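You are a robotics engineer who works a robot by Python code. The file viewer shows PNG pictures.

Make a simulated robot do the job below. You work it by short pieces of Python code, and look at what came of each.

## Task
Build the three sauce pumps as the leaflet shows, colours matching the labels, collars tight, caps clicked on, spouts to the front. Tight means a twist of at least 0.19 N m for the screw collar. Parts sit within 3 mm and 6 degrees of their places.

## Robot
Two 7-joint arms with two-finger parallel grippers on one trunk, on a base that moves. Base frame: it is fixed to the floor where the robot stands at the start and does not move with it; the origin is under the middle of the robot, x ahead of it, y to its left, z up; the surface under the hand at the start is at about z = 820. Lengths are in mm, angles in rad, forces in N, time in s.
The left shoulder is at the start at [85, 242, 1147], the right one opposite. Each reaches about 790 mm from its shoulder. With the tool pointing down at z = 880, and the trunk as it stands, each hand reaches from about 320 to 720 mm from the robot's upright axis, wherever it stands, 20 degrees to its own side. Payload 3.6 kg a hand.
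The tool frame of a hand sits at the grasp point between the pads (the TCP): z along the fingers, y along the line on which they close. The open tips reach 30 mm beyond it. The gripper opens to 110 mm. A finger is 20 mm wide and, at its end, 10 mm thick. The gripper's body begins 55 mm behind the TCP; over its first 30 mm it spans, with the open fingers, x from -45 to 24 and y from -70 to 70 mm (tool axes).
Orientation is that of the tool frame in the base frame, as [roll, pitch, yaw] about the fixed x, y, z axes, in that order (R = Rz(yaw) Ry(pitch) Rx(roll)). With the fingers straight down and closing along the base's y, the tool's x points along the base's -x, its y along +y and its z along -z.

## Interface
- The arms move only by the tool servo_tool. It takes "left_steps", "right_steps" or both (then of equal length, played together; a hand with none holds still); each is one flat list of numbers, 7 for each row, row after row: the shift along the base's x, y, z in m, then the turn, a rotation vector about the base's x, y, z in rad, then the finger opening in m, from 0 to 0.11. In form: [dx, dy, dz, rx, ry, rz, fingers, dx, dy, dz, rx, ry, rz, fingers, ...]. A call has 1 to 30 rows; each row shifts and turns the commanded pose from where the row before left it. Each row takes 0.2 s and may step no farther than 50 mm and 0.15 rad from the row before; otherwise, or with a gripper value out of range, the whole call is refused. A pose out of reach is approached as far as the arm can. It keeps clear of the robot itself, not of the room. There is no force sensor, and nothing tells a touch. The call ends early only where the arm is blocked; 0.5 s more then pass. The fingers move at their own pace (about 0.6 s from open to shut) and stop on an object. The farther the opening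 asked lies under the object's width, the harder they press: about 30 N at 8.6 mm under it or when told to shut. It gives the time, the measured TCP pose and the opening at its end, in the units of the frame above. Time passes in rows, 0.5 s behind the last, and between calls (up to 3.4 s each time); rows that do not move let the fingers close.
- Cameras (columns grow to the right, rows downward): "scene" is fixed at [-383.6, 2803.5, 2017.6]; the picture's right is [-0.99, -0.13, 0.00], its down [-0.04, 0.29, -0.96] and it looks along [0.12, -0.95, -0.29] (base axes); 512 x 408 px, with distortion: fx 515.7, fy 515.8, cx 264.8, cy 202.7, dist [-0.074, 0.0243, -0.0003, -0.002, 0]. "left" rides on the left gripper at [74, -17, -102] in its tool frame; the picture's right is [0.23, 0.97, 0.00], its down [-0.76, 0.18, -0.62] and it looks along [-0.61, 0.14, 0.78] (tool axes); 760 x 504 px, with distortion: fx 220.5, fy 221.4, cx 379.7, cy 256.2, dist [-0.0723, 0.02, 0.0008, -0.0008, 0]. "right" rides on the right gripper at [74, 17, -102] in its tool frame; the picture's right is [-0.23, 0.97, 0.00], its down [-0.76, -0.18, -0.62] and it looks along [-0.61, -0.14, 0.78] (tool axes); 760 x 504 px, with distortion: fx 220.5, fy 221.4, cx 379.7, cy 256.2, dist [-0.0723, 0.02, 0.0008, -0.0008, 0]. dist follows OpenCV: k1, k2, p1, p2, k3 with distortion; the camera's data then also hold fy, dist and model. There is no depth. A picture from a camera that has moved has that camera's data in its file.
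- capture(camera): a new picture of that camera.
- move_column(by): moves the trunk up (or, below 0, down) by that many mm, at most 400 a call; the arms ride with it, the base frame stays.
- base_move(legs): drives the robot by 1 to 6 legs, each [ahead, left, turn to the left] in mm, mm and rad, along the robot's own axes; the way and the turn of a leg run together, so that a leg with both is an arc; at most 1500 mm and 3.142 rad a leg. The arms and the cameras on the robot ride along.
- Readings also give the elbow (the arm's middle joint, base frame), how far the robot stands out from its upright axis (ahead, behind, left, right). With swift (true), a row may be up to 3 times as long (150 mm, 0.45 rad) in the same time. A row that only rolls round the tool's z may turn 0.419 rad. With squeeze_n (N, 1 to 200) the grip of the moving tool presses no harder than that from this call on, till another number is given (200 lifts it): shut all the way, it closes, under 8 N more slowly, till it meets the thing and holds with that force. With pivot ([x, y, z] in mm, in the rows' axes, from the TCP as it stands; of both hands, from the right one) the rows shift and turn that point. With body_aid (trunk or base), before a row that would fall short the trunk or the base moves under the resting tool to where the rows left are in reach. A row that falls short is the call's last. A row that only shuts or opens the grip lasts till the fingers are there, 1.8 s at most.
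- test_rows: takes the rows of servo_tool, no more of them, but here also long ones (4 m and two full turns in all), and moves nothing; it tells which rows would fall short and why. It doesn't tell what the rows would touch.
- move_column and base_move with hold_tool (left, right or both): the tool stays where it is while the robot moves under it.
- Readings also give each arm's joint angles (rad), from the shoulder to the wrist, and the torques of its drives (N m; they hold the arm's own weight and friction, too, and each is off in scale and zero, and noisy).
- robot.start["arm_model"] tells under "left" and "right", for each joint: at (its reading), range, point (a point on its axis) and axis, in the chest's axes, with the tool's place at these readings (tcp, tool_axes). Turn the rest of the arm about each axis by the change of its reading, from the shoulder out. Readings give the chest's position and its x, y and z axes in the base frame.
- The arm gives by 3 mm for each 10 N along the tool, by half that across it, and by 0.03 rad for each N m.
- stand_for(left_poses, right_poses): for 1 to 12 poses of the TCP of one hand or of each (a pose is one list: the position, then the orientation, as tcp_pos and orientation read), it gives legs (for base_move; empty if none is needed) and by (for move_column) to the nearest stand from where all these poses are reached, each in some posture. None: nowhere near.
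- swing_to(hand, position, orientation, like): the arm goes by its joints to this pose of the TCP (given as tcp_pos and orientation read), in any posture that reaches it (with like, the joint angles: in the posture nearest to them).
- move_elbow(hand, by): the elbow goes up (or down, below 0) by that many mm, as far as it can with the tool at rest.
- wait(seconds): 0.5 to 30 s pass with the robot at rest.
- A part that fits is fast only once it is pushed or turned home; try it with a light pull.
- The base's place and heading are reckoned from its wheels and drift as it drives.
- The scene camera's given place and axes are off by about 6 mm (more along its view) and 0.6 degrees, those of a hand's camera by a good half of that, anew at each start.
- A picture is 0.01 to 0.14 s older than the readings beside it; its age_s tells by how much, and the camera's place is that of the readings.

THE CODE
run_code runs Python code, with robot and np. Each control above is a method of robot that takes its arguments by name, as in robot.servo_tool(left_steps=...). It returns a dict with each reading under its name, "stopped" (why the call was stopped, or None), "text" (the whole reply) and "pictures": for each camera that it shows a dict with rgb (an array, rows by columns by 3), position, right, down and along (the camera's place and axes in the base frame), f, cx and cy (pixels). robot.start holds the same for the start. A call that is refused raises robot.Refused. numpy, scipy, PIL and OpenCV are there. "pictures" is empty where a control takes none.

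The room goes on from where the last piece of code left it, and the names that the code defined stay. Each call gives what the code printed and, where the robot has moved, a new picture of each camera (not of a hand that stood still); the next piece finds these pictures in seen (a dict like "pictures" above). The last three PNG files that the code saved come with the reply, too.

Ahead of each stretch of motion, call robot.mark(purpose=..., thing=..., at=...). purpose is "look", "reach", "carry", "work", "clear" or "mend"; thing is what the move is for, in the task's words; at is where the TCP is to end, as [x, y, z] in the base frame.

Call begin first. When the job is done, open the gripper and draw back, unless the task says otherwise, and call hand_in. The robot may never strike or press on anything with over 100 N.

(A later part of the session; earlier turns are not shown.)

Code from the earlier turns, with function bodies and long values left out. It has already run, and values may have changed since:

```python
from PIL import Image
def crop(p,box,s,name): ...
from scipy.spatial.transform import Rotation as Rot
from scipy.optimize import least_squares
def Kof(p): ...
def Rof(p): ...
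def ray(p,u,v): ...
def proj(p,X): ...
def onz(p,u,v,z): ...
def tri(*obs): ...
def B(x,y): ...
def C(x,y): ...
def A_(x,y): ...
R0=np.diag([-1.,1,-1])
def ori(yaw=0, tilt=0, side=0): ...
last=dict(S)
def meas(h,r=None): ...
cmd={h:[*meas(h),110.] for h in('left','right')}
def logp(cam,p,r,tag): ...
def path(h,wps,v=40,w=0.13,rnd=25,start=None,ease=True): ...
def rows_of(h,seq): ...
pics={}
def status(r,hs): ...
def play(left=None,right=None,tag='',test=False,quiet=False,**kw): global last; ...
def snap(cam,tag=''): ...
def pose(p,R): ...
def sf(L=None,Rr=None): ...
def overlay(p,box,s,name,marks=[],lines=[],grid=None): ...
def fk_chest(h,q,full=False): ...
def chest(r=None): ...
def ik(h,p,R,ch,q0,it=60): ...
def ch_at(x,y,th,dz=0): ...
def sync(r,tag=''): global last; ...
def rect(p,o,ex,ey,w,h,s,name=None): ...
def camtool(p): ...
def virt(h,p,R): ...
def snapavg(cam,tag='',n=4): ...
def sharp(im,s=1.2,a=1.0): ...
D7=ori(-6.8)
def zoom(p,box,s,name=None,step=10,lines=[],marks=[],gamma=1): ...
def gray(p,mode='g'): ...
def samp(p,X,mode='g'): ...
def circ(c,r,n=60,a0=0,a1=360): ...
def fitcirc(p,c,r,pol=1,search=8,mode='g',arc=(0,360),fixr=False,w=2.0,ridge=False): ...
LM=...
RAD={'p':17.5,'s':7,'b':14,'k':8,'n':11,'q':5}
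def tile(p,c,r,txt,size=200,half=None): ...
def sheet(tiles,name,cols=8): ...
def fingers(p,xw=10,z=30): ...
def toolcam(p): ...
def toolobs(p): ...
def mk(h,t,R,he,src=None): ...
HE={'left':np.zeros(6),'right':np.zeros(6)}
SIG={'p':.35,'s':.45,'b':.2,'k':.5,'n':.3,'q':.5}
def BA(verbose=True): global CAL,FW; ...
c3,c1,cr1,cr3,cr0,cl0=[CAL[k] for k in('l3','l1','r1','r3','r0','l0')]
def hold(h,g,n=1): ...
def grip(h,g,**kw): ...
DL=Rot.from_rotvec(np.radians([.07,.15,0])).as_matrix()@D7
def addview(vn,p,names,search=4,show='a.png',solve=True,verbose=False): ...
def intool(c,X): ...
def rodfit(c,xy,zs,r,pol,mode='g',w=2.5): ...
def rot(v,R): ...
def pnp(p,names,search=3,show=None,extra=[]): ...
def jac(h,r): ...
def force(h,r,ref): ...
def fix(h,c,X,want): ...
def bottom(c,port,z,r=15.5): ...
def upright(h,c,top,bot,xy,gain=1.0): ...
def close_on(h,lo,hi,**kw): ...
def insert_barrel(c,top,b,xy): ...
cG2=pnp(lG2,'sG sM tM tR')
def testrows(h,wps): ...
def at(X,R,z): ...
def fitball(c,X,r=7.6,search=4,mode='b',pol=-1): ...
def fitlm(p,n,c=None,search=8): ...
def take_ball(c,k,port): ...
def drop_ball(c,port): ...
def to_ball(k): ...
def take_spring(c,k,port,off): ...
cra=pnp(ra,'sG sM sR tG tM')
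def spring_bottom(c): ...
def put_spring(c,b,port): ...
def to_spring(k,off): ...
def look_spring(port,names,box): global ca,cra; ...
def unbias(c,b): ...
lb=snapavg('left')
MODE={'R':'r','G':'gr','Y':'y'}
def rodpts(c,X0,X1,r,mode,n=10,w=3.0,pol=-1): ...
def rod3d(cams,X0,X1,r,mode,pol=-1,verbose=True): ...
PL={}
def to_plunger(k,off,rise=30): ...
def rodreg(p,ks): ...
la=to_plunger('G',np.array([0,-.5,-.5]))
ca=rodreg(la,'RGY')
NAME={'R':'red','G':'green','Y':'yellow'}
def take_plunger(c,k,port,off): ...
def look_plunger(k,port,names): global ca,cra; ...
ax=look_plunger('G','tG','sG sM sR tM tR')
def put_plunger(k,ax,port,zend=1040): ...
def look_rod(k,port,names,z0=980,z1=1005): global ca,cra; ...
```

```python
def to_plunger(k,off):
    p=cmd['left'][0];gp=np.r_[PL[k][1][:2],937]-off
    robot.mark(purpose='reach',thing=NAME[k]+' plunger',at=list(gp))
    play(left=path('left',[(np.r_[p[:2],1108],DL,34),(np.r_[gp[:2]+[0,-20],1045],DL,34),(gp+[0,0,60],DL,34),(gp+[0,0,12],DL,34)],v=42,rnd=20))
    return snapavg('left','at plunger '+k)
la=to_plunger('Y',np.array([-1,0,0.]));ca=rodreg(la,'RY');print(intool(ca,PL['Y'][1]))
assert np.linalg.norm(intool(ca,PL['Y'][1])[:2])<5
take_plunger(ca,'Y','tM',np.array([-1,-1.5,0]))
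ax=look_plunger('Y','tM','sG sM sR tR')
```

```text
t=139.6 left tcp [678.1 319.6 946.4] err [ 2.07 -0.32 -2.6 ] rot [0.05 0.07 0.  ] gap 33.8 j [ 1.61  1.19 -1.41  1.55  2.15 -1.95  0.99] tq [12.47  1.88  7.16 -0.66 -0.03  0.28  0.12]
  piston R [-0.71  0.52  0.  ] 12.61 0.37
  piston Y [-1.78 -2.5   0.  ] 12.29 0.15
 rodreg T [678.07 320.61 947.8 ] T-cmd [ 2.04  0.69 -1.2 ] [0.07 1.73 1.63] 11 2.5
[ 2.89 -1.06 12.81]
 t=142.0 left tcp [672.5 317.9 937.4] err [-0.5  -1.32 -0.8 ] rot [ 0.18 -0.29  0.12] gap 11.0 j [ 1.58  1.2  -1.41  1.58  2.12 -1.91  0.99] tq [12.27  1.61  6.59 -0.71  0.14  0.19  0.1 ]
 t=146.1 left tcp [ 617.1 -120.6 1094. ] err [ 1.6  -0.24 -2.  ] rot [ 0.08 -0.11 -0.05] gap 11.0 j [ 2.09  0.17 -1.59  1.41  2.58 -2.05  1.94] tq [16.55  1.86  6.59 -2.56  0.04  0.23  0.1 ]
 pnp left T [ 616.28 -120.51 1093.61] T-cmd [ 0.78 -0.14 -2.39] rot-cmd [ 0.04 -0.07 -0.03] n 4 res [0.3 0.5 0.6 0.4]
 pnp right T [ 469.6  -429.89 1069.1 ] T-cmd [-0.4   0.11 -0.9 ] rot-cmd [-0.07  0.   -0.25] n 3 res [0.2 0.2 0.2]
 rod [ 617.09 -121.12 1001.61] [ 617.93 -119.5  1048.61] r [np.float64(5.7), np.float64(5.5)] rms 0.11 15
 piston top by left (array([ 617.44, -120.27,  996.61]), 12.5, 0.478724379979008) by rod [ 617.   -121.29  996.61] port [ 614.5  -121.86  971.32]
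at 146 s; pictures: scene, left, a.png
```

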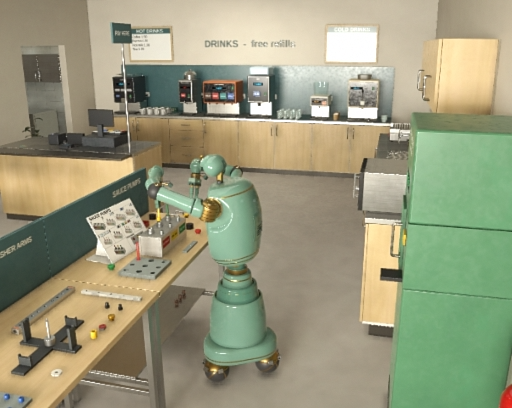

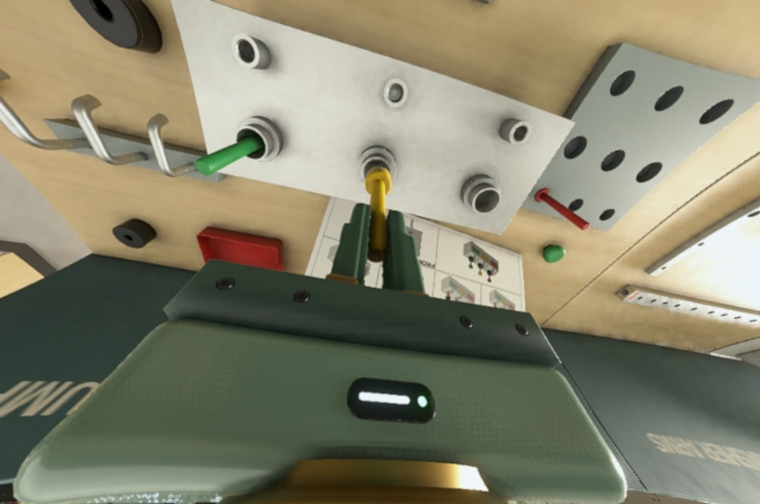

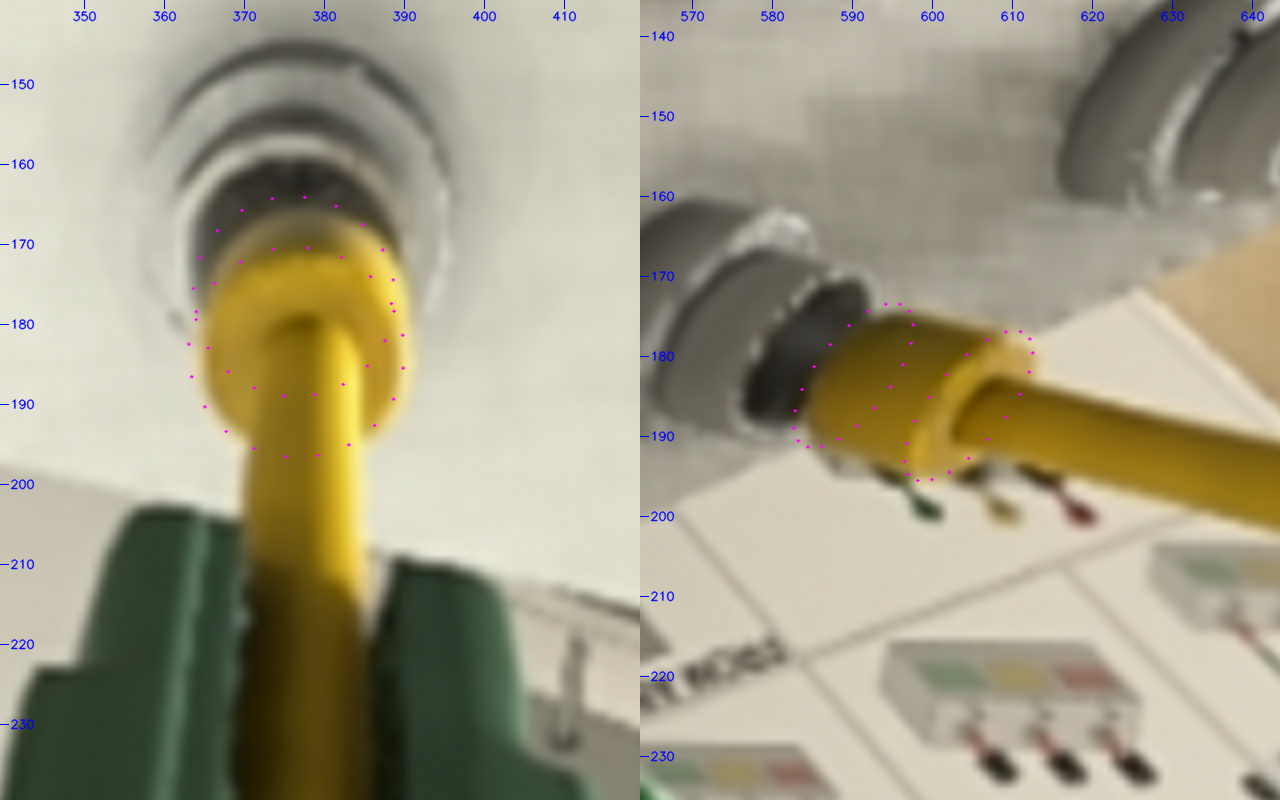

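```python
a1=fitcirc(ca,LM['tM'],13.6,1,0,arc=(115,235),fixr=True,w=1.5);print(a1,fitlm(pnp(lb,'sG sM sR'),'tM',search=2))
LM['tM'][:2]=(a1[0][:2]+LM['tM'][:2])/2;print(LM['tM'])
ax=lambda z:np.array([617.45,-120.25,z])
put_plunger('Y',ax,'tM',1035);look_rod('Y','tM','sG sM sR tR')
```

```text
pnp left T [ 597.9  -244.74 1005.67] T-cmd [-1.81 -0.9   0.15] rot-cmd [-0.13 -0.11  0.02] n 3 res [0.1 0.3 0.1]
(array([ 615.03, -122.46,  971.32]), 13.6, 0.09567036619213465) (array([ 614.62, -123.06,  971.32]), np.float64(13.556727915543606), 0.11920595897998591)
[ 614.77 -122.16  971.32]
 neck foot (array([ 615.09, -122.25,  956.02]), 16, 0.40186799637561726) [ 614.77 -122.16  971.32]
 upright: turn [0. 0. 0.] shift [-2.68 -1.91  0.  ]
 t=147.4 left tcp [ 613.5 -122.  1078.6] err [ 0.68  0.27 -2.09] rot [ 0.08 -0.11 -0.05] gap 11.0 j [ 2.06  0.17 -1.59  1.44  2.54 -2.02  1.94] tq [16.55  1.55  6.88 -2.72  0.11  0.26  0.16]
F [ 0.35 -1.13  0.87  0.22  0.14  0.06]
 t=149.1 left tcp [ 614.4 -122.7 1035.4] err [ 1.58 -0.43 -1.99] rot [ 0.18 -0.24 -0.05] gap 11.0 j [ 1.96  0.18 -1.59  1.48  2.42 -1.96  1.94] tq [16.86  0.27  7.33 -1.99  0.35  0.45  0.11]
F [-1.88 -2.77  1.42  0.37 -0.07  0.01]
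 t=149.9 left tcp [ 614.3 -123.5 1036.9] err [ 1.48 -1.23 -0.49] rot [ 0.2  -0.12 -0.05] gap 34.2 j [ 1.97  0.18 -1.59  1.48  2.42 -1.96  1.94] tq [15.89  1.46  6.92 -2.41  0.07  0.23  0.1 ]
 pnp left T [ 613.49 -124.04 1036.31] T-cmd [ 0.67 -1.76 -1.07] rot-cmd [ 0.17 -0.09 -0.02] n 4 res [0.3 0.2 0.6 0.3]
 pnp right T [ 469.84 -430.14 1068.62] T-cmd [-0.16 -0.14 -1.38] rot-cmd [ 0.    0.06 -0.22] n 3 res [0.4 0.4 0.3]
at 150 s; pictures: scene, left, a.png
```

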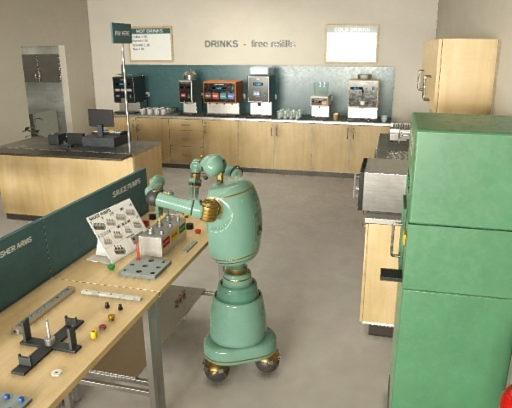

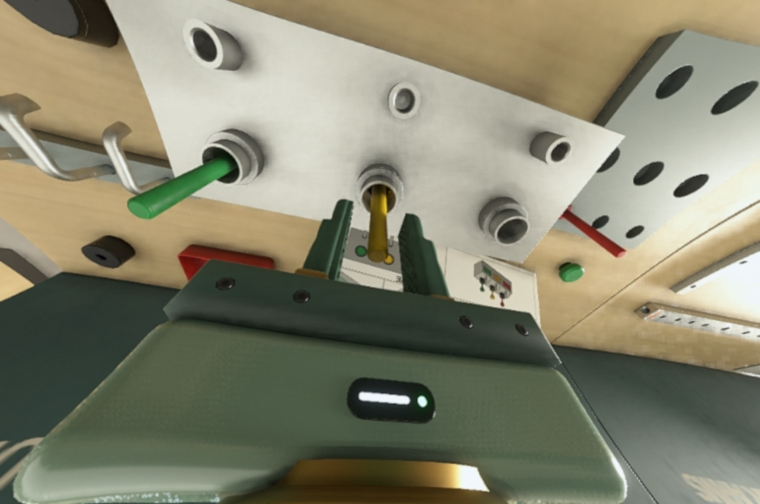

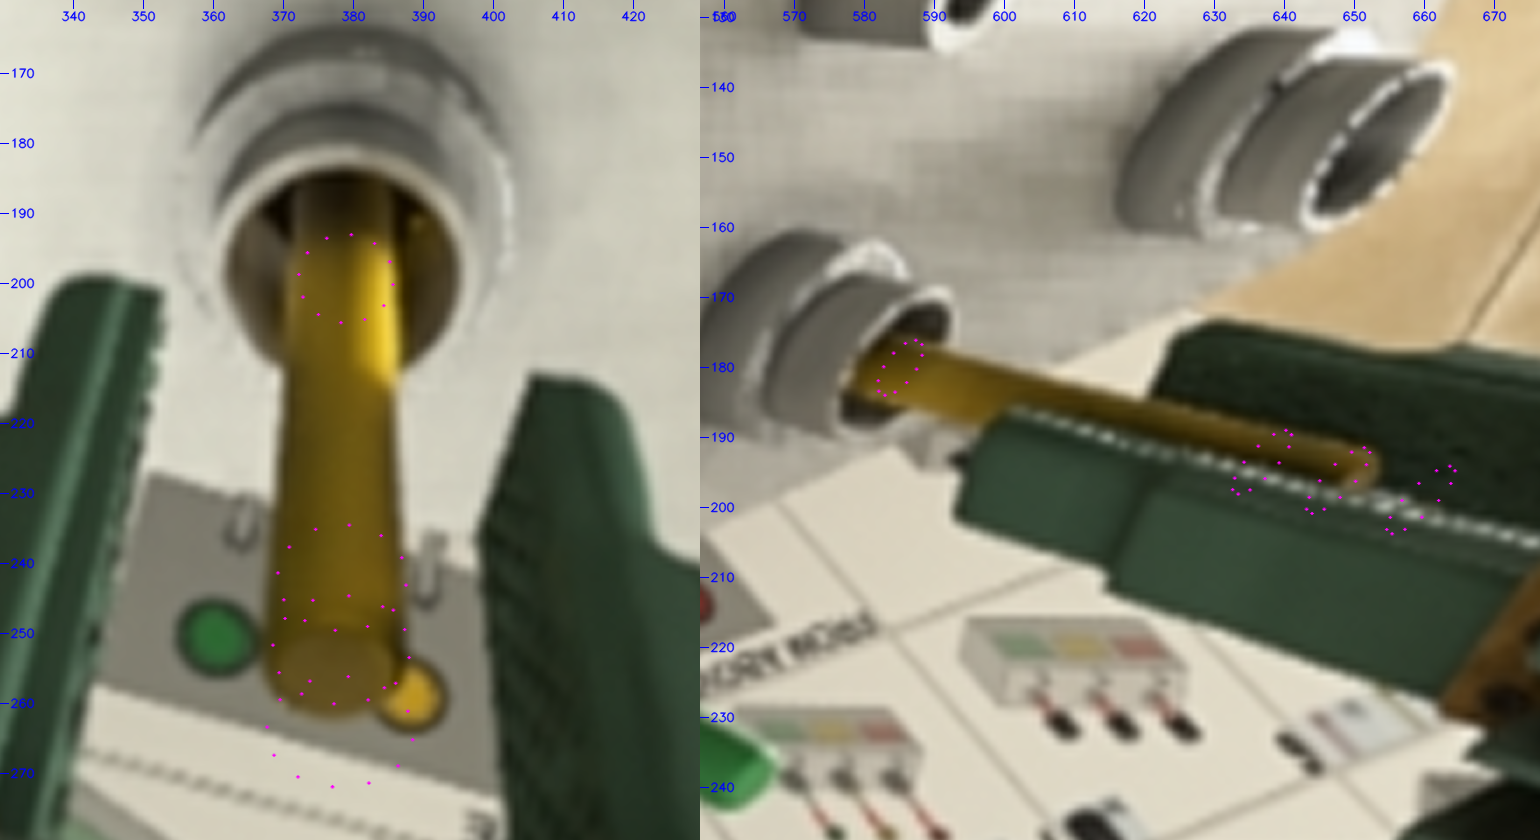

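```python
LM['tR']=fitlm(pnp(pics['left'],'sG sM sR'),'tR',search=2)[0];print(LM['tR'])
la=to_plunger('R',np.array([1,0,-1.]));ca=rodreg(la,'R');print(intool(ca,PL['R'][1]))
assert np.linalg.norm(intool(ca,PL['R'][1])[:2])<5
take_plunger(ca,'R','tR',np.array([0.5,-.5,-1.5]))
ax=look_plunger('R','tR','sG sM sR')
print(fitcirc(ca,LM['tR'],13.6,1,0,arc=(115,235),fixr=True,w=1.5))
```

```text
pnp left T [ 613.45 -124.   1036.21] T-cmd [ 0.63 -1.72 -1.18] rot-cmd [ 0.15 -0.08 -0.01] n 3 res [0.2 0.3 0.3]
[630.22   1.94 971.32]
 t=152.8 left tcp [655.3 171.1 947.9] err [ 0.03  0.46 -2.1 ] rot [ 0.2  -0.12 -0.05] gap 34.2 j [ 1.66  0.98 -1.48  1.79  2.16 -1.96  1.44] tq [13.68  0.06  7.01 -0.63  0.    0.24  0.15]
  piston R [ 0.29 -0.43  0.  ] 12.47 0.13
 rodreg T [655.72 170.69 947.78] T-cmd [ 0.44  0.05 -2.22] [-0.13  0.31 -0.05] 5 2.3
[-0.58 -0.04 12.78]
 t=154.8 left tcp [656.4 170.  940. ] err [ 0.57 -0.58  0.78] rot [ 0.21 -0.01 -0.05] gap 11.1 j [ 1.64  0.98 -1.48  1.78  2.14 -1.94  1.43] tq [14.08  1.26  6.98 -0.49  0.16  0.19  0.09]
 t=157.6 left tcp [ 630.6    1.9 1096.3] err [ 0.88 -0.54 -1.2 ] rot [0.17 0.11 0.12] gap 11.1 j [ 2.1   0.53 -1.59  1.65  2.6  -2.11  1.86] tq [15.68  0.01  7.35 -2.46  0.04  0.32  0.05]
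 pnp left T [ 630.3     2.16 1096.42] T-cmd [ 0.57 -0.27 -1.08] rot-cmd [0.13 0.16 0.09] n 2 res [0.6 0.5]
 pnp right T [ 470.59 -429.39 1068.16] T-cmd [ 0.59  0.61 -1.84] rot-cmd [-0.02  0.01 -0.16] n 3 res [0.2 0.2 0.2]
 rod [ 629.91    2.37 1004.43] [ 630.33    3.41 1051.43] r [np.float64(5.8), np.float64(5.42)] rms 0.11 14
 piston top by left (array([629.06,   2.8 , 999.42]), 12.5, 0.47611107557905863) by rod [629.87   2.26 999.42] port [630.22   1.94 971.32]
(array([629.95,   2.58, 971.32]), 13.6, 0.11356902000726338)
at 158 s; pictures: scene, left, a.png
```

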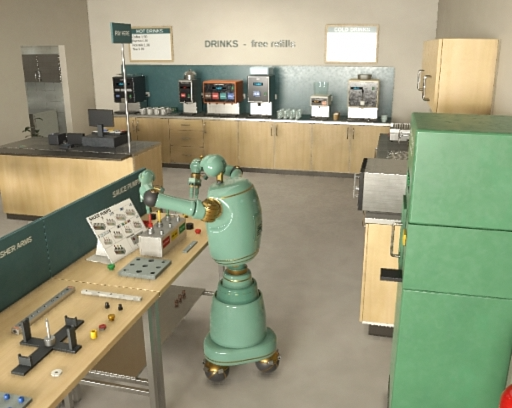

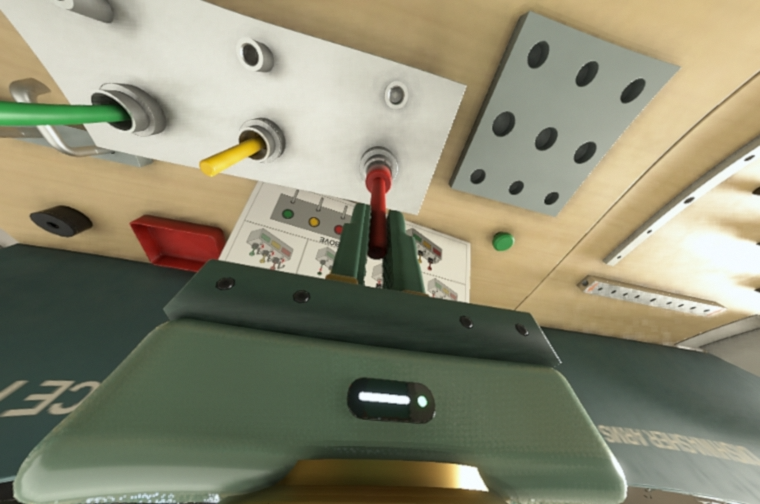

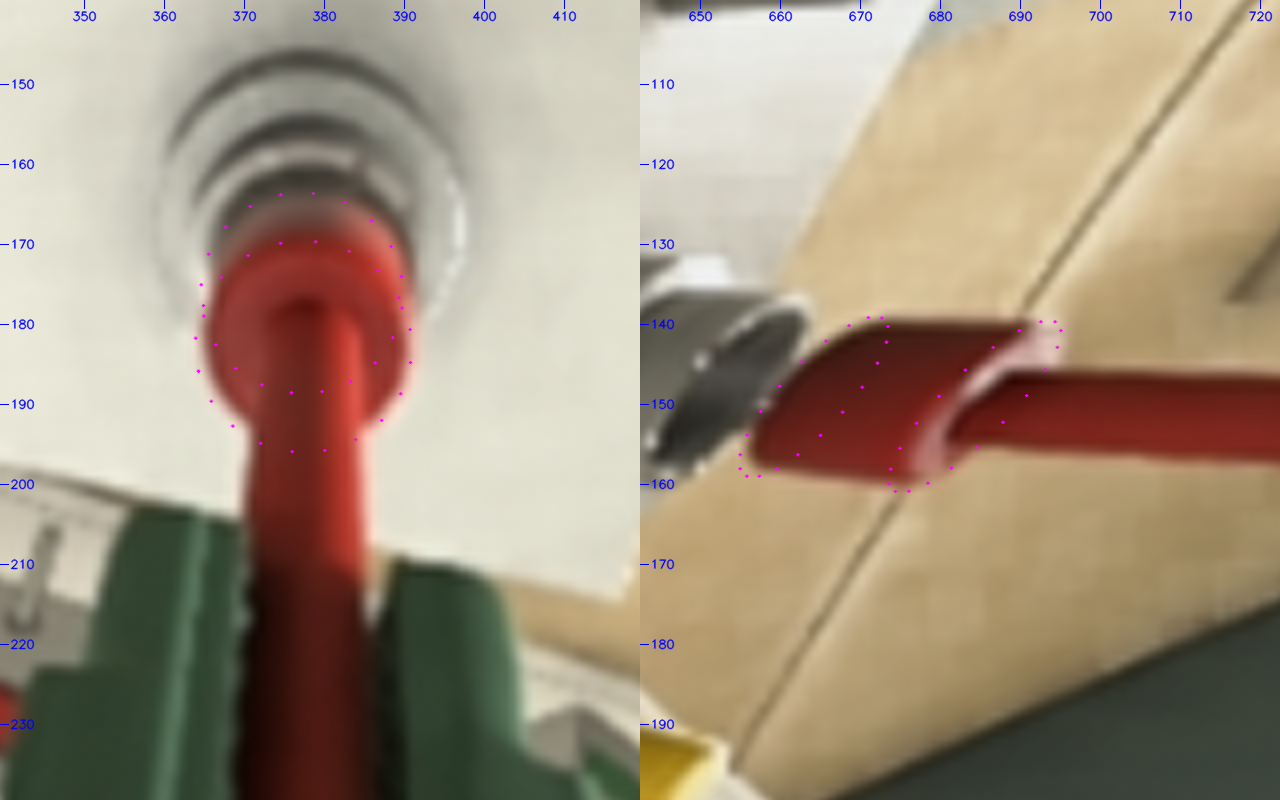

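```python
LM['tR'][:2]=[630.0,2.4]
ax=lambda z:np.array([629.3,2.7,z])
put_plunger('R',ax,'tR',1036);look_rod('R','tR','sM sR')
```

```text
neck foot (array([630.07,   2.88, 956.02]), 16, 0.3236411537224436) [630.     2.4  971.32]
 upright: turn [0. 0. 0.] shift [ 0.7 -0.3  0. ]
 t=158.9 left tcp [ 632.     2.2 1078.5] err [ 1.58  0.06 -0.88] rot [0.28 0.1  0.  ] gap 11.1 j [ 2.06  0.53 -1.59  1.67  2.55 -2.08  1.85] tq [15.8   0.01  7.16 -2.76  0.01  0.15  0.09]
F [ 1.01 -0.11  0.61  0.27  0.23  0.04]
 t=160.3 left tcp [ 632.1    0.1 1036.2] err [ 1.68 -2.04 -0.88] rot [0.28 0.1  0.  ] gap 11.1 j [ 1.95  0.55 -1.57  1.71  2.43 -2.03  1.85] tq [15.41 -0.87  7.3  -2.61  0.02  0.21  0.07]
F [ 1.26 -2.24  0.18  0.53  0.24  0.01]
 t=161.2 left tcp [ 631.6    0.1 1036.4] err [ 1.18 -2.04 -0.68] rot [-0.15 -0.03  0.01] gap 33.8 j [ 1.95  0.55 -1.57  1.72  2.42 -2.02  1.85] tq [16.01 -0.63  6.89 -2.14  0.1   0.23  0.12]
 pnp left T [ 631.51    1.01 1036.35] T-cmd [ 1.09 -1.13 -0.73] rot-cmd [-0.15 -0.08 -0.  ] n 2 res [0.3 0.1]
 pnp right T [ 470.07 -429.94 1068.33] T-cmd [ 0.07  0.06 -1.67] rot-cmd [ 0.02  0.02 -0.2 ] n 3 res [0.1 0.4 0.4]
at 161 s; pictures: scene, left, a.png
```

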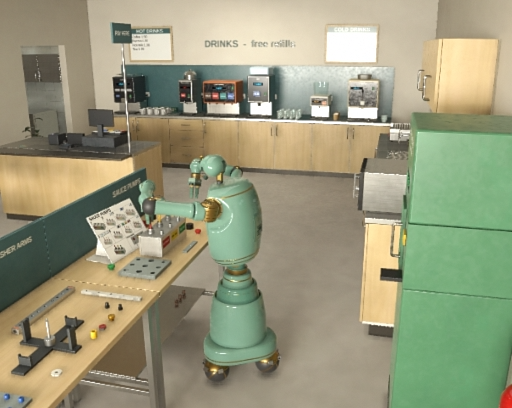

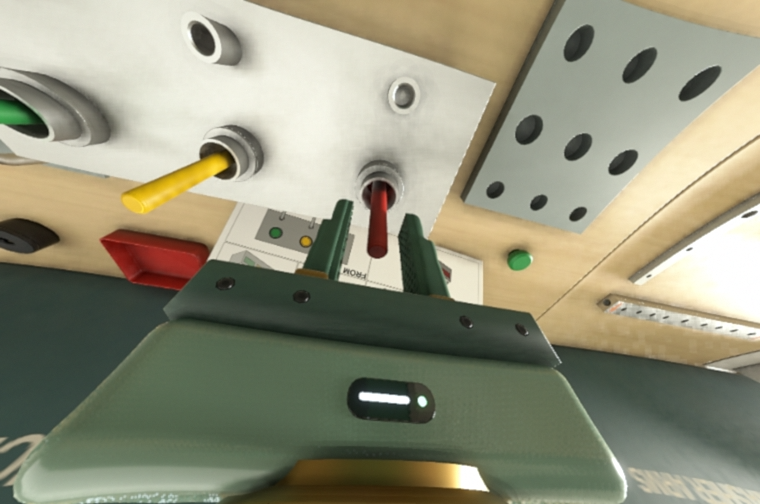

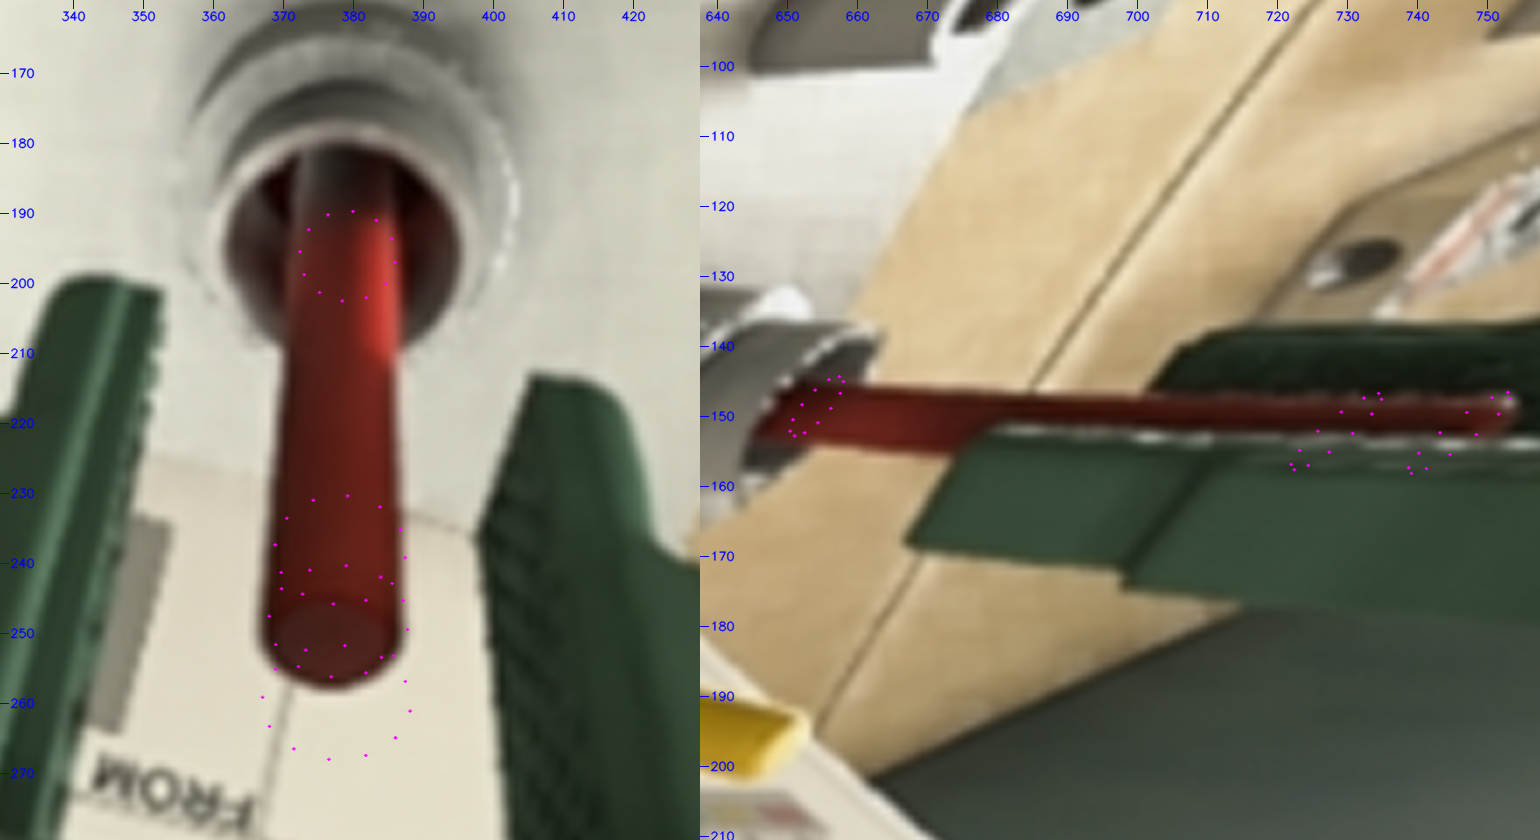

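```python
cS=cra;cK=CAL['rK'];cG=CAL['lG']
C2=tri((cS,341.5,195.5),(cr3,377,194),(cK,130,312),(cG,233,56),(cG2,162,38));print(C2)
C1=tri((cS,176,216),(cr3,243,186),(cr1,191,159));print(C1)
C3=tri((cG,197,246),(cr1,302.5,281.5),(cG2,154,285));print(C3)
def cyl(c,r,h,n=30): return [circ(c,r,n),circ(np.array(c)-[0,0,h],r,n)]
A=zoom(cK,(90,265,190,335),8,lines=cyl(C2[0],23,C2[0][2]-820)+[circ(C2[0],6.5,12)]);Bz=zoom(cG2,(105,0,230,90),6.4,lines=cyl(C2[0],23,C2[0][2]-820)+[circ(C2[0],6.5,12)])
Image.fromarray(np.vstack([A,Bz])).save('a.png')
A=zoom(cK,(130,205,215,270),9);Bz=zoom(cK,(0,325,85,390),9)
Image.fromarray(np.vstack([A,Bz])).save('b.png')
```

```text
(array([ 511.92, -433.66,  850.11]), [0.7, 0.6, 0.4, 0.0, 0.5])
(array([ 424.63, -639.51,  841.22]), [0.9, 0.6, 1.4])
(array([ 830.36, -609.16,  841.04]), [2.0, 2.8, 1.9])
at 161 s; pictures: a.png, b.png
```

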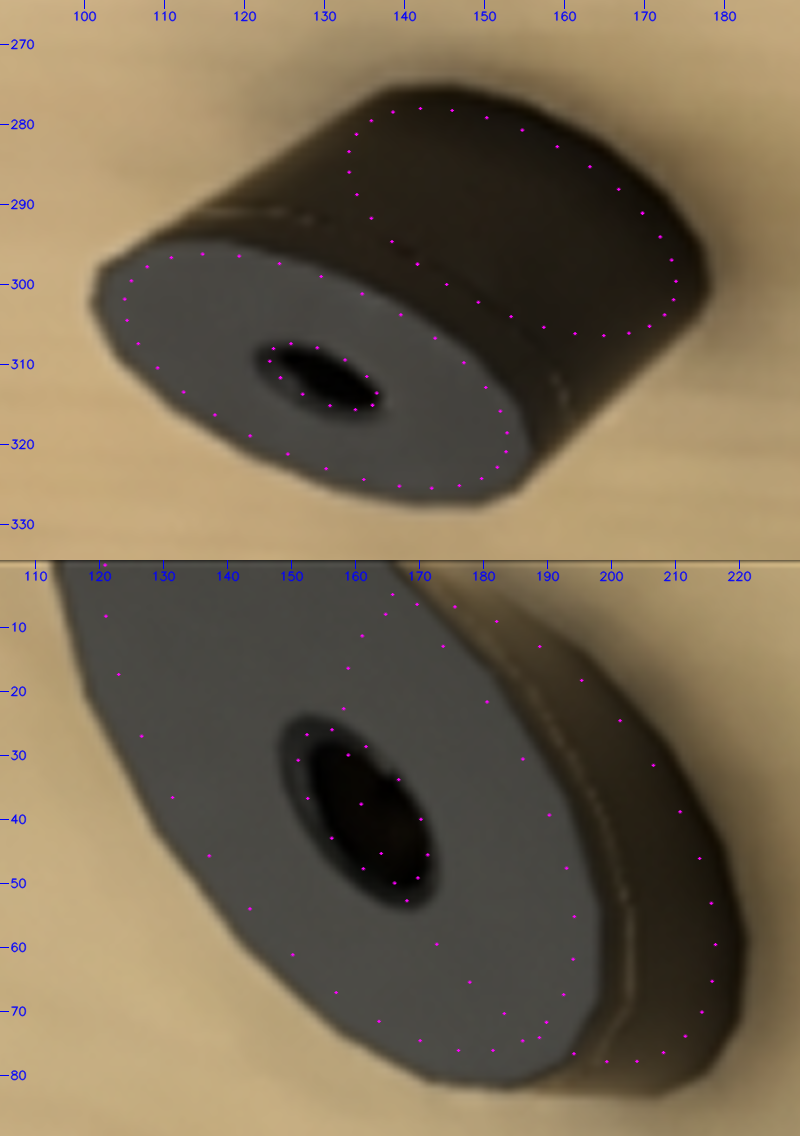

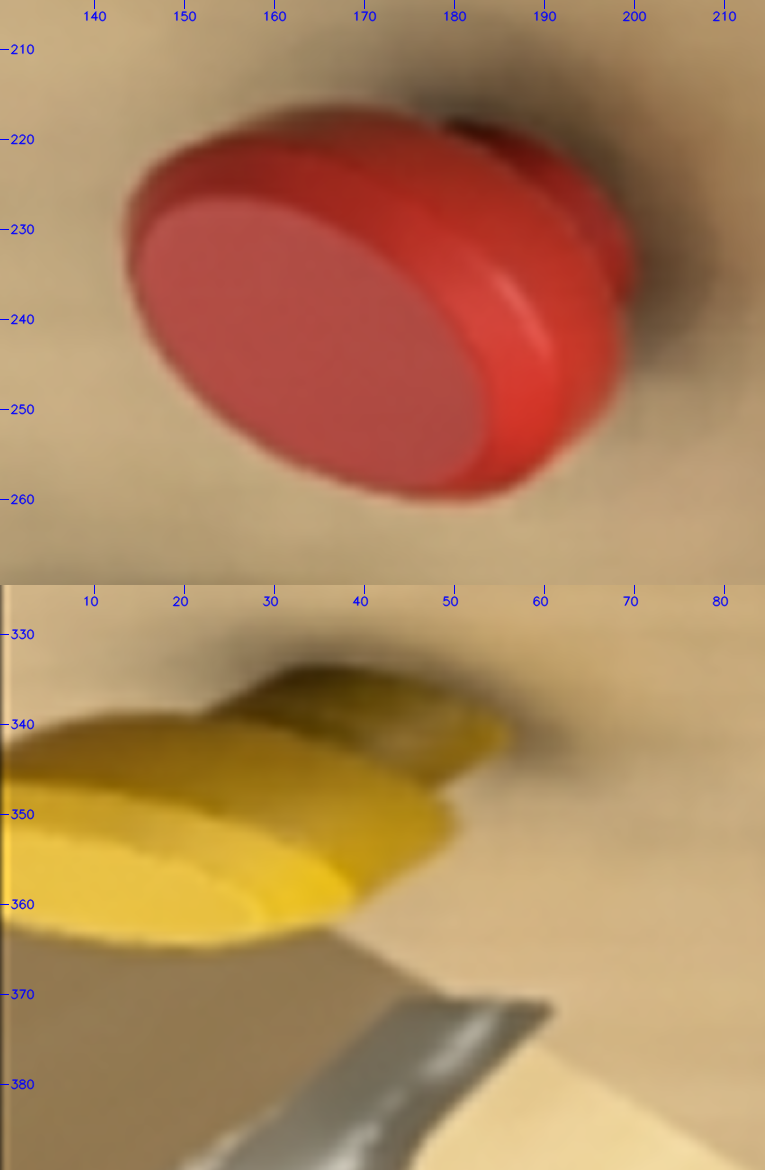

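```python
RAD['c']=7.3;SIG['c']=.4
for n,c0,cams in(('c2',C2[0],[cS,cr3,cK,cG,cG2,cr1]),('c1',[420,-632,850],[cS,cr3,cr1]),('c3',[820,-600,850],[cG,cr1,cG2])):
    ob=[]
    for c in cams:
        f=fitcirc(c,np.r_[c0[:2],850],7.3,1,9);print(n,f);ob.append((c,*proj(c,f[0])[0]))
    print(n,tri(*ob));LM[n]=np.r_[np.median([onz(o[0],o[1],o[2],850) for o in ob],0)[:2],850]
print(LM['c1'],LM['c2'],LM['c3'])
LS=(np.array([550,237,1075.]),ori(-4,0,-18))
print(ik('left',*LS,chest(),last['left_joint angles']),proj(virt('left',*LS),[LM[k]+[0,0,z] for k in('tR','tM','tG') for z in(0,72)]).round().tolist())
for yaw in(-7,-25,-40):
    print(yaw,ik('right',LM['c2']+[0,0,19],ori(yaw),chest(),last['right_joint angles'])[0],ik('right',LM['tR']+[0,0,130],ori(yaw),chest(),last['right_joint angles'])[0],ik('right',LM['tR']+[0,0,25],ori(yaw),chest(),last['right_joint angles'])[0])
```

```text
c2 (array([ 512.7 , -434.09,  850.  ]), np.float64(7.503933338071901), 0.34931225322843856)
c2 (array([ 512.19, -433.58,  850.  ]), np.float64(7.2891276763546475), 0.5373001433740143)
c2 (array([ 513.14, -435.63,  850.  ]), np.float64(7.690986560542662), 0.56136604609841)
c2 (array([ 512.89, -434.39,  850.  ]), np.float64(7.943470220731681), 0.17114778181870788)
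c2 (array([ 512.71, -434.66,  850.  ]), np.float64(8.019141358790154), 0.41409965865413695)
c2 (array([ 512.35, -434.47,  850.  ]), np.float64(7.5476681749910846), 0.2668825800141052)
c2 (array([ 512.45, -434.02,  850.65]), [0.1, 0.7, 0.2, 0.5, 0.3, 0.2])
c1 (array([ 422.92, -633.7 ,  850.  ]), np.float64(7.982343513151889), 0.23180920259487361)
c1 (array([ 422.55, -633.34,  850.  ]), np.float64(7.650555953310219), 0.21682165117402374)
c1 (array([ 422.13, -635.03,  850.  ]), np.float64(7.41991581955699), 0.5124528202843581)
c1 (array([ 422.31, -630.82,  854.27]), [0.2, 0.6, 0.4])
c3 (array([ 829.78, -605.38,  850.  ]), np.float64(6.455270709574582), 0.412463655830026)
c3 (array([ 828.3, -602.8,  850. ]), np.float64(5.860444476716101), 0.2853616972279903)
c3 (array([ 829.78, -603.7 ,  850.  ]), np.float64(5.499066679916172), 0.7362554873118905)
c3 (array([ 827.6 , -602.05,  851.76]), [1.1, 0.6, 0.7])
[ 422.55 -633.7   850.  ] [ 512.71 -434.43  850.  ] [ 829.78 -603.7   850.  ]
(array([ 1.91,  1.45, -1.36,  2.04,  2.7 , -2.07,  1.43]), np.float64(2.0434281351483492e-13), np.float64(1.0022655463819732e-14), array([ 335.07,  459.98, 1161.95])) [[233.0, 206.0], [181.0, 230.0], [162.0, 174.0], [95.0, 189.0], [94.0, 144.0], [-7.0, 145.0]]
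-7 [ 1.8   1.15 -1.92  2.03 -2.14  1.53 -2.69] [ 2.19 -0.31 -1.76  0.83 -1.7   1.99 -2.68] [ 1.99 -0.27 -1.79  0.99 -1.77  1.77 -2.47]
-25 [ 1.74  1.16 -1.84  2.03 -2.17  1.57 -2.4 ] [ 2.19 -0.31 -1.75  0.83 -1.72  1.99 -2.36] [ 1.98 -0.27 -1.78  0.99 -1.8   1.78 -2.16]
-40 [ 1.7   1.17 -1.79  2.03 -2.19  1.59 -2.15] [ 2.18 -0.31 -1.74  0.83 -1.73  2.   -2.1 ] [ 1.97 -0.26 -1.77  0.99 -1.81  1.78 -1.9 ]
at 161 s; pictures: none, as the robot has not moved
```

```python
p=cmd['left'][0];LS=(np.array([550,237,1085.]),ori(-10,0,-20))
print(proj(virt('left',*LS),[LM[k]+[0,0,z] for k in('tR','tM','tG') for z in(0,72)]).round().tolist())
Ls=path('left',[(np.r_[p[:2],1112],DL,40),(LS[0],LS[1],60)],v=40,rnd=20)
gp=LM['c2']+[0,0,19.3];s=path('right',[(gp+[0,0,90],D7,74),(gp+[0,0,30],D7,74)],v=32,rnd=20)
t=play(left=Ls,right=s,test=True);assert 'every row' in t['text']
robot.mark(purpose='reach',thing='screw collar',at=list(gp+[0,0,30]))
play(left=Ls,right=s)
la=snapavg('left','LS');cL=pnp(la,'sR sM sG',show='b.png');ra=snapavg('right','above c2')
def rawcam(p):
    t,R=toolobs(p);return mk(p['cam'],t,R,HE[p['cam']],p)
cra=rawcam(ra);f=fitcirc(cra,LM['c2'],7.7,1,3);g=fitcirc(cra,LM['c2'],26.3,1,0,arc=(-80,80));print(f,g,intool(cra,f[0]))
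zoom(cra,(320,160,440,270),8,'a.png',lines=cyl(f[0],26.3,30));
```

```text
[[254.0, 219.0], [209.0, 243.0], [192.0, 196.0], [140.0, 213.0], [140.0, 176.0], [78.0, 187.0]]
every row is in reach
 t=164.2 left tcp [ 551.5  236.6 1083.6] err [ 1.5 -0.4 -1.4] rot [ 0.09  0.04 -0.  ] gap 60.3 j [ 1.95  1.43 -1.39  2.    2.78 -2.11  1.34] tq [ 8.91 -2.43  6.16 -2.41  0.46  0.37  0.14]
 t=164.2 right tcp [ 510.4 -433.1  898.9] err [-2.31  1.33 -0.4 ] rot [ 0.03 -0.06  0.12] gap 74.4 j [ 1.85  1.18 -1.88  2.07 -2.13  1.62 -2.73] tq [ 9.38  0.66  7.27  0.24  0.05  0.14 -0.14]
 pnp left T [ 551.15  236.59 1083.9 ] T-cmd [ 1.15 -0.41 -1.1 ] rot-cmd [ 0.14  0.06 -0.02] n 3 res [0.1 0.2 0.3]
(array([ 513.95, -434.31,  850.  ]), np.float64(8.160841378503628), 0.11762168535132249) (array([ 513.8 , -434.29,  850.  ]), np.float64(26.7198545922353), 0.2048382717709999) [-2.67 -0.98 48.92]
at 164 s; pictures: scene, right, left, b.png, a.png
```

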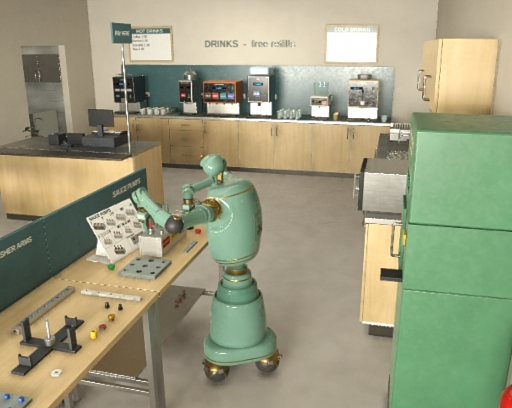

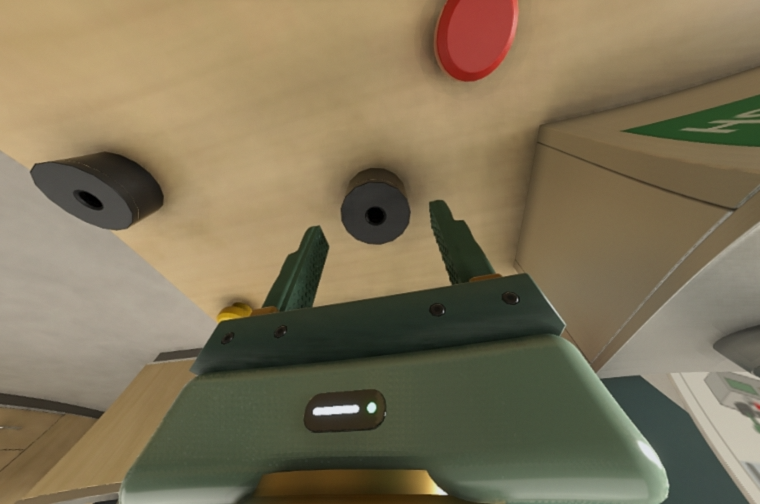

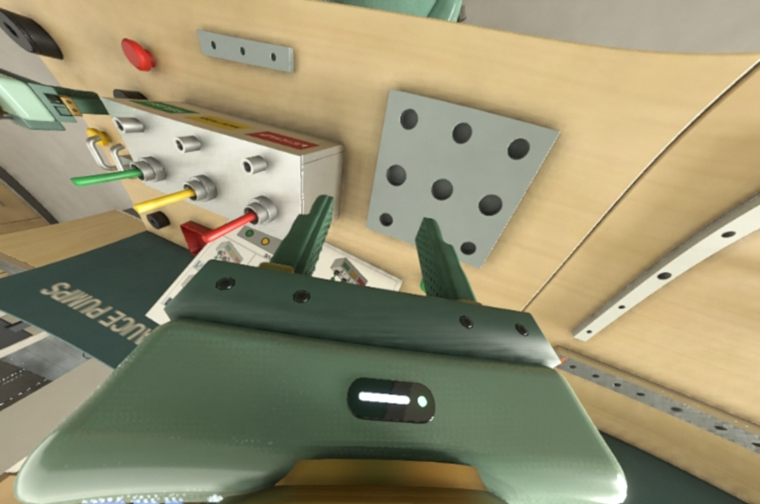

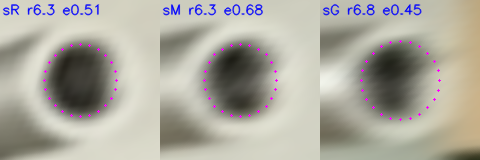

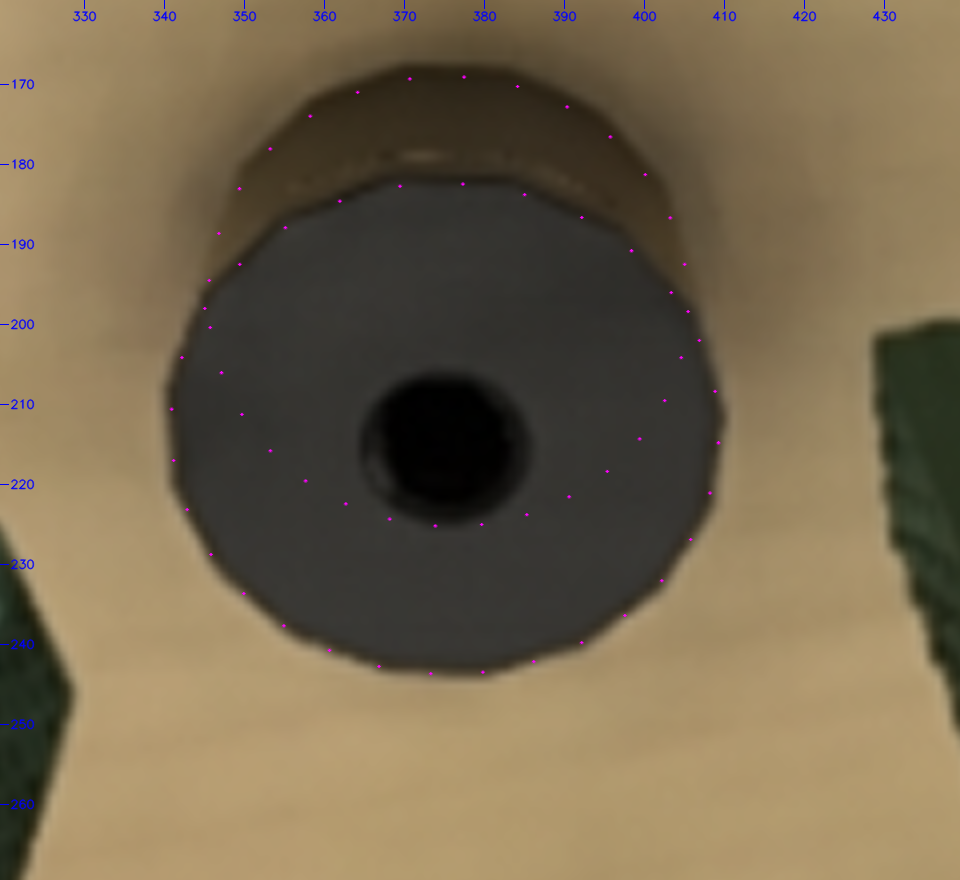

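```python
RT_={}
for k,port in(('R','tR'),('Y','tM'),('G','tG')):
    cams=[cL,cS] if k!='R' else [cL,ca]
    RT_[k]=rod3d(cams,LM[port]+[0,0,25],LM[port]+[0,0,62],5.5,MODE[k])
X=onz(cra,*proj(cra,f[0])[0],850.8)
tp=fix('right',cra,X,[0,0,19])
play(right=path('right',[(tp,None,68)],v=14),quiet=True);close_on('right',50,56,squeeze_n=15)
rb=snapavg('right','held c2');cb=rawcam(rb)
def collar_in_tool(c,z=19):
    cc=mk('right',np.zeros(3),R0,HE['right'],c)   # camera in an upright tool frame
    f=fitcirc(cc,[0,0,-z],8.1,1,3);return R0.T@f[0],f[1],f[2]
print(collar_in_tool(rb))
p=cmd['right'][0];tp=np.r_[LM['tR'][:2],1112]-[-1.5,-1,0]
robot.mark(purpose='carry',thing='screw collar',at=list(tp))
s=path('right',[(p+[0,0,215],D7,0),([545,-200,1122],D7,0),(tp+[-10,-20,10],D7,0),(tp,D7,0)],v=42,rnd=35)
t=play(right=s,test=True);assert 'every row' in t['text']
play(right=s)
ra=snapavg('right','collar over R');cra=pnp(ra,'sR sM sG');la=snapavg('left');cL=pnp(la,'sR sM sG');print(collar_in_tool(ra))
zoom(cra,(320,130,440,290),7,'a.png');zoom(cL,(110,170,280,290),7,'b.png');
```

```text
rod [631.35   2.17 996.32] [ 631.44    2.14 1033.32] r [np.float64(5.42), np.float64(5.42)] rms 0.11 20
 rod [ 616.09 -122.36  996.32] [ 615.84 -122.23 1033.32] r [np.float64(5.7), np.float64(5.55)] rms 0.03 20
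 rod [ 600.38 -244.55  996.32] [ 600.16 -244.81 1033.32] r [np.float64(5.55), np.float64(5.75)] rms 0.06 20
 t=166.2 right tcp [ 512.9 -434.3  869.5] err [-1.97  1.23 -0.68] rot [ 0.    0.23 -0.05] gap 53.4 j [ 1.78  1.16 -1.89  2.03 -2.15  1.55 -2.71] tq [ 8.97  0.9   7.13  0.38 -0.06  0.07 -0.19]
(array([ 1.53, -0.1 , 19.  ]), np.float64(8.120943158078656), 0.3860687802775837)
every row is in reach
 t=170.3 right tcp [ 632.3    2.1 1111.6] err [ 0.8 -1.3 -0.4] rot [-0.01  0.12 -0.05] gap 53.2 j [ 2.16 -0.32 -1.67  0.8  -1.83  2.07 -2.72] tq [13.51  5.71  5.38 -2.68 -0.03  0.12 -0.16]
 pnp right T [ 631.06    2.95 1111.48] T-cmd [-0.44 -0.45 -0.52] rot-cmd [ 0.01  0.2  -0.13] n 3 res [0.3 0.4 0.2]
 pnp left T [ 551.86  236.61 1083.93] T-cmd [ 1.86 -0.39 -1.07] rot-cmd [0.15 0.04 0.03] n 3 res [0.4 0.1 0.2]
(array([ 1.79, -0.15, 19.  ]), np.float64(8.324102625464091), 0.08282821561689117)
at 170 s; pictures: scene, right, a.png, b.png
```

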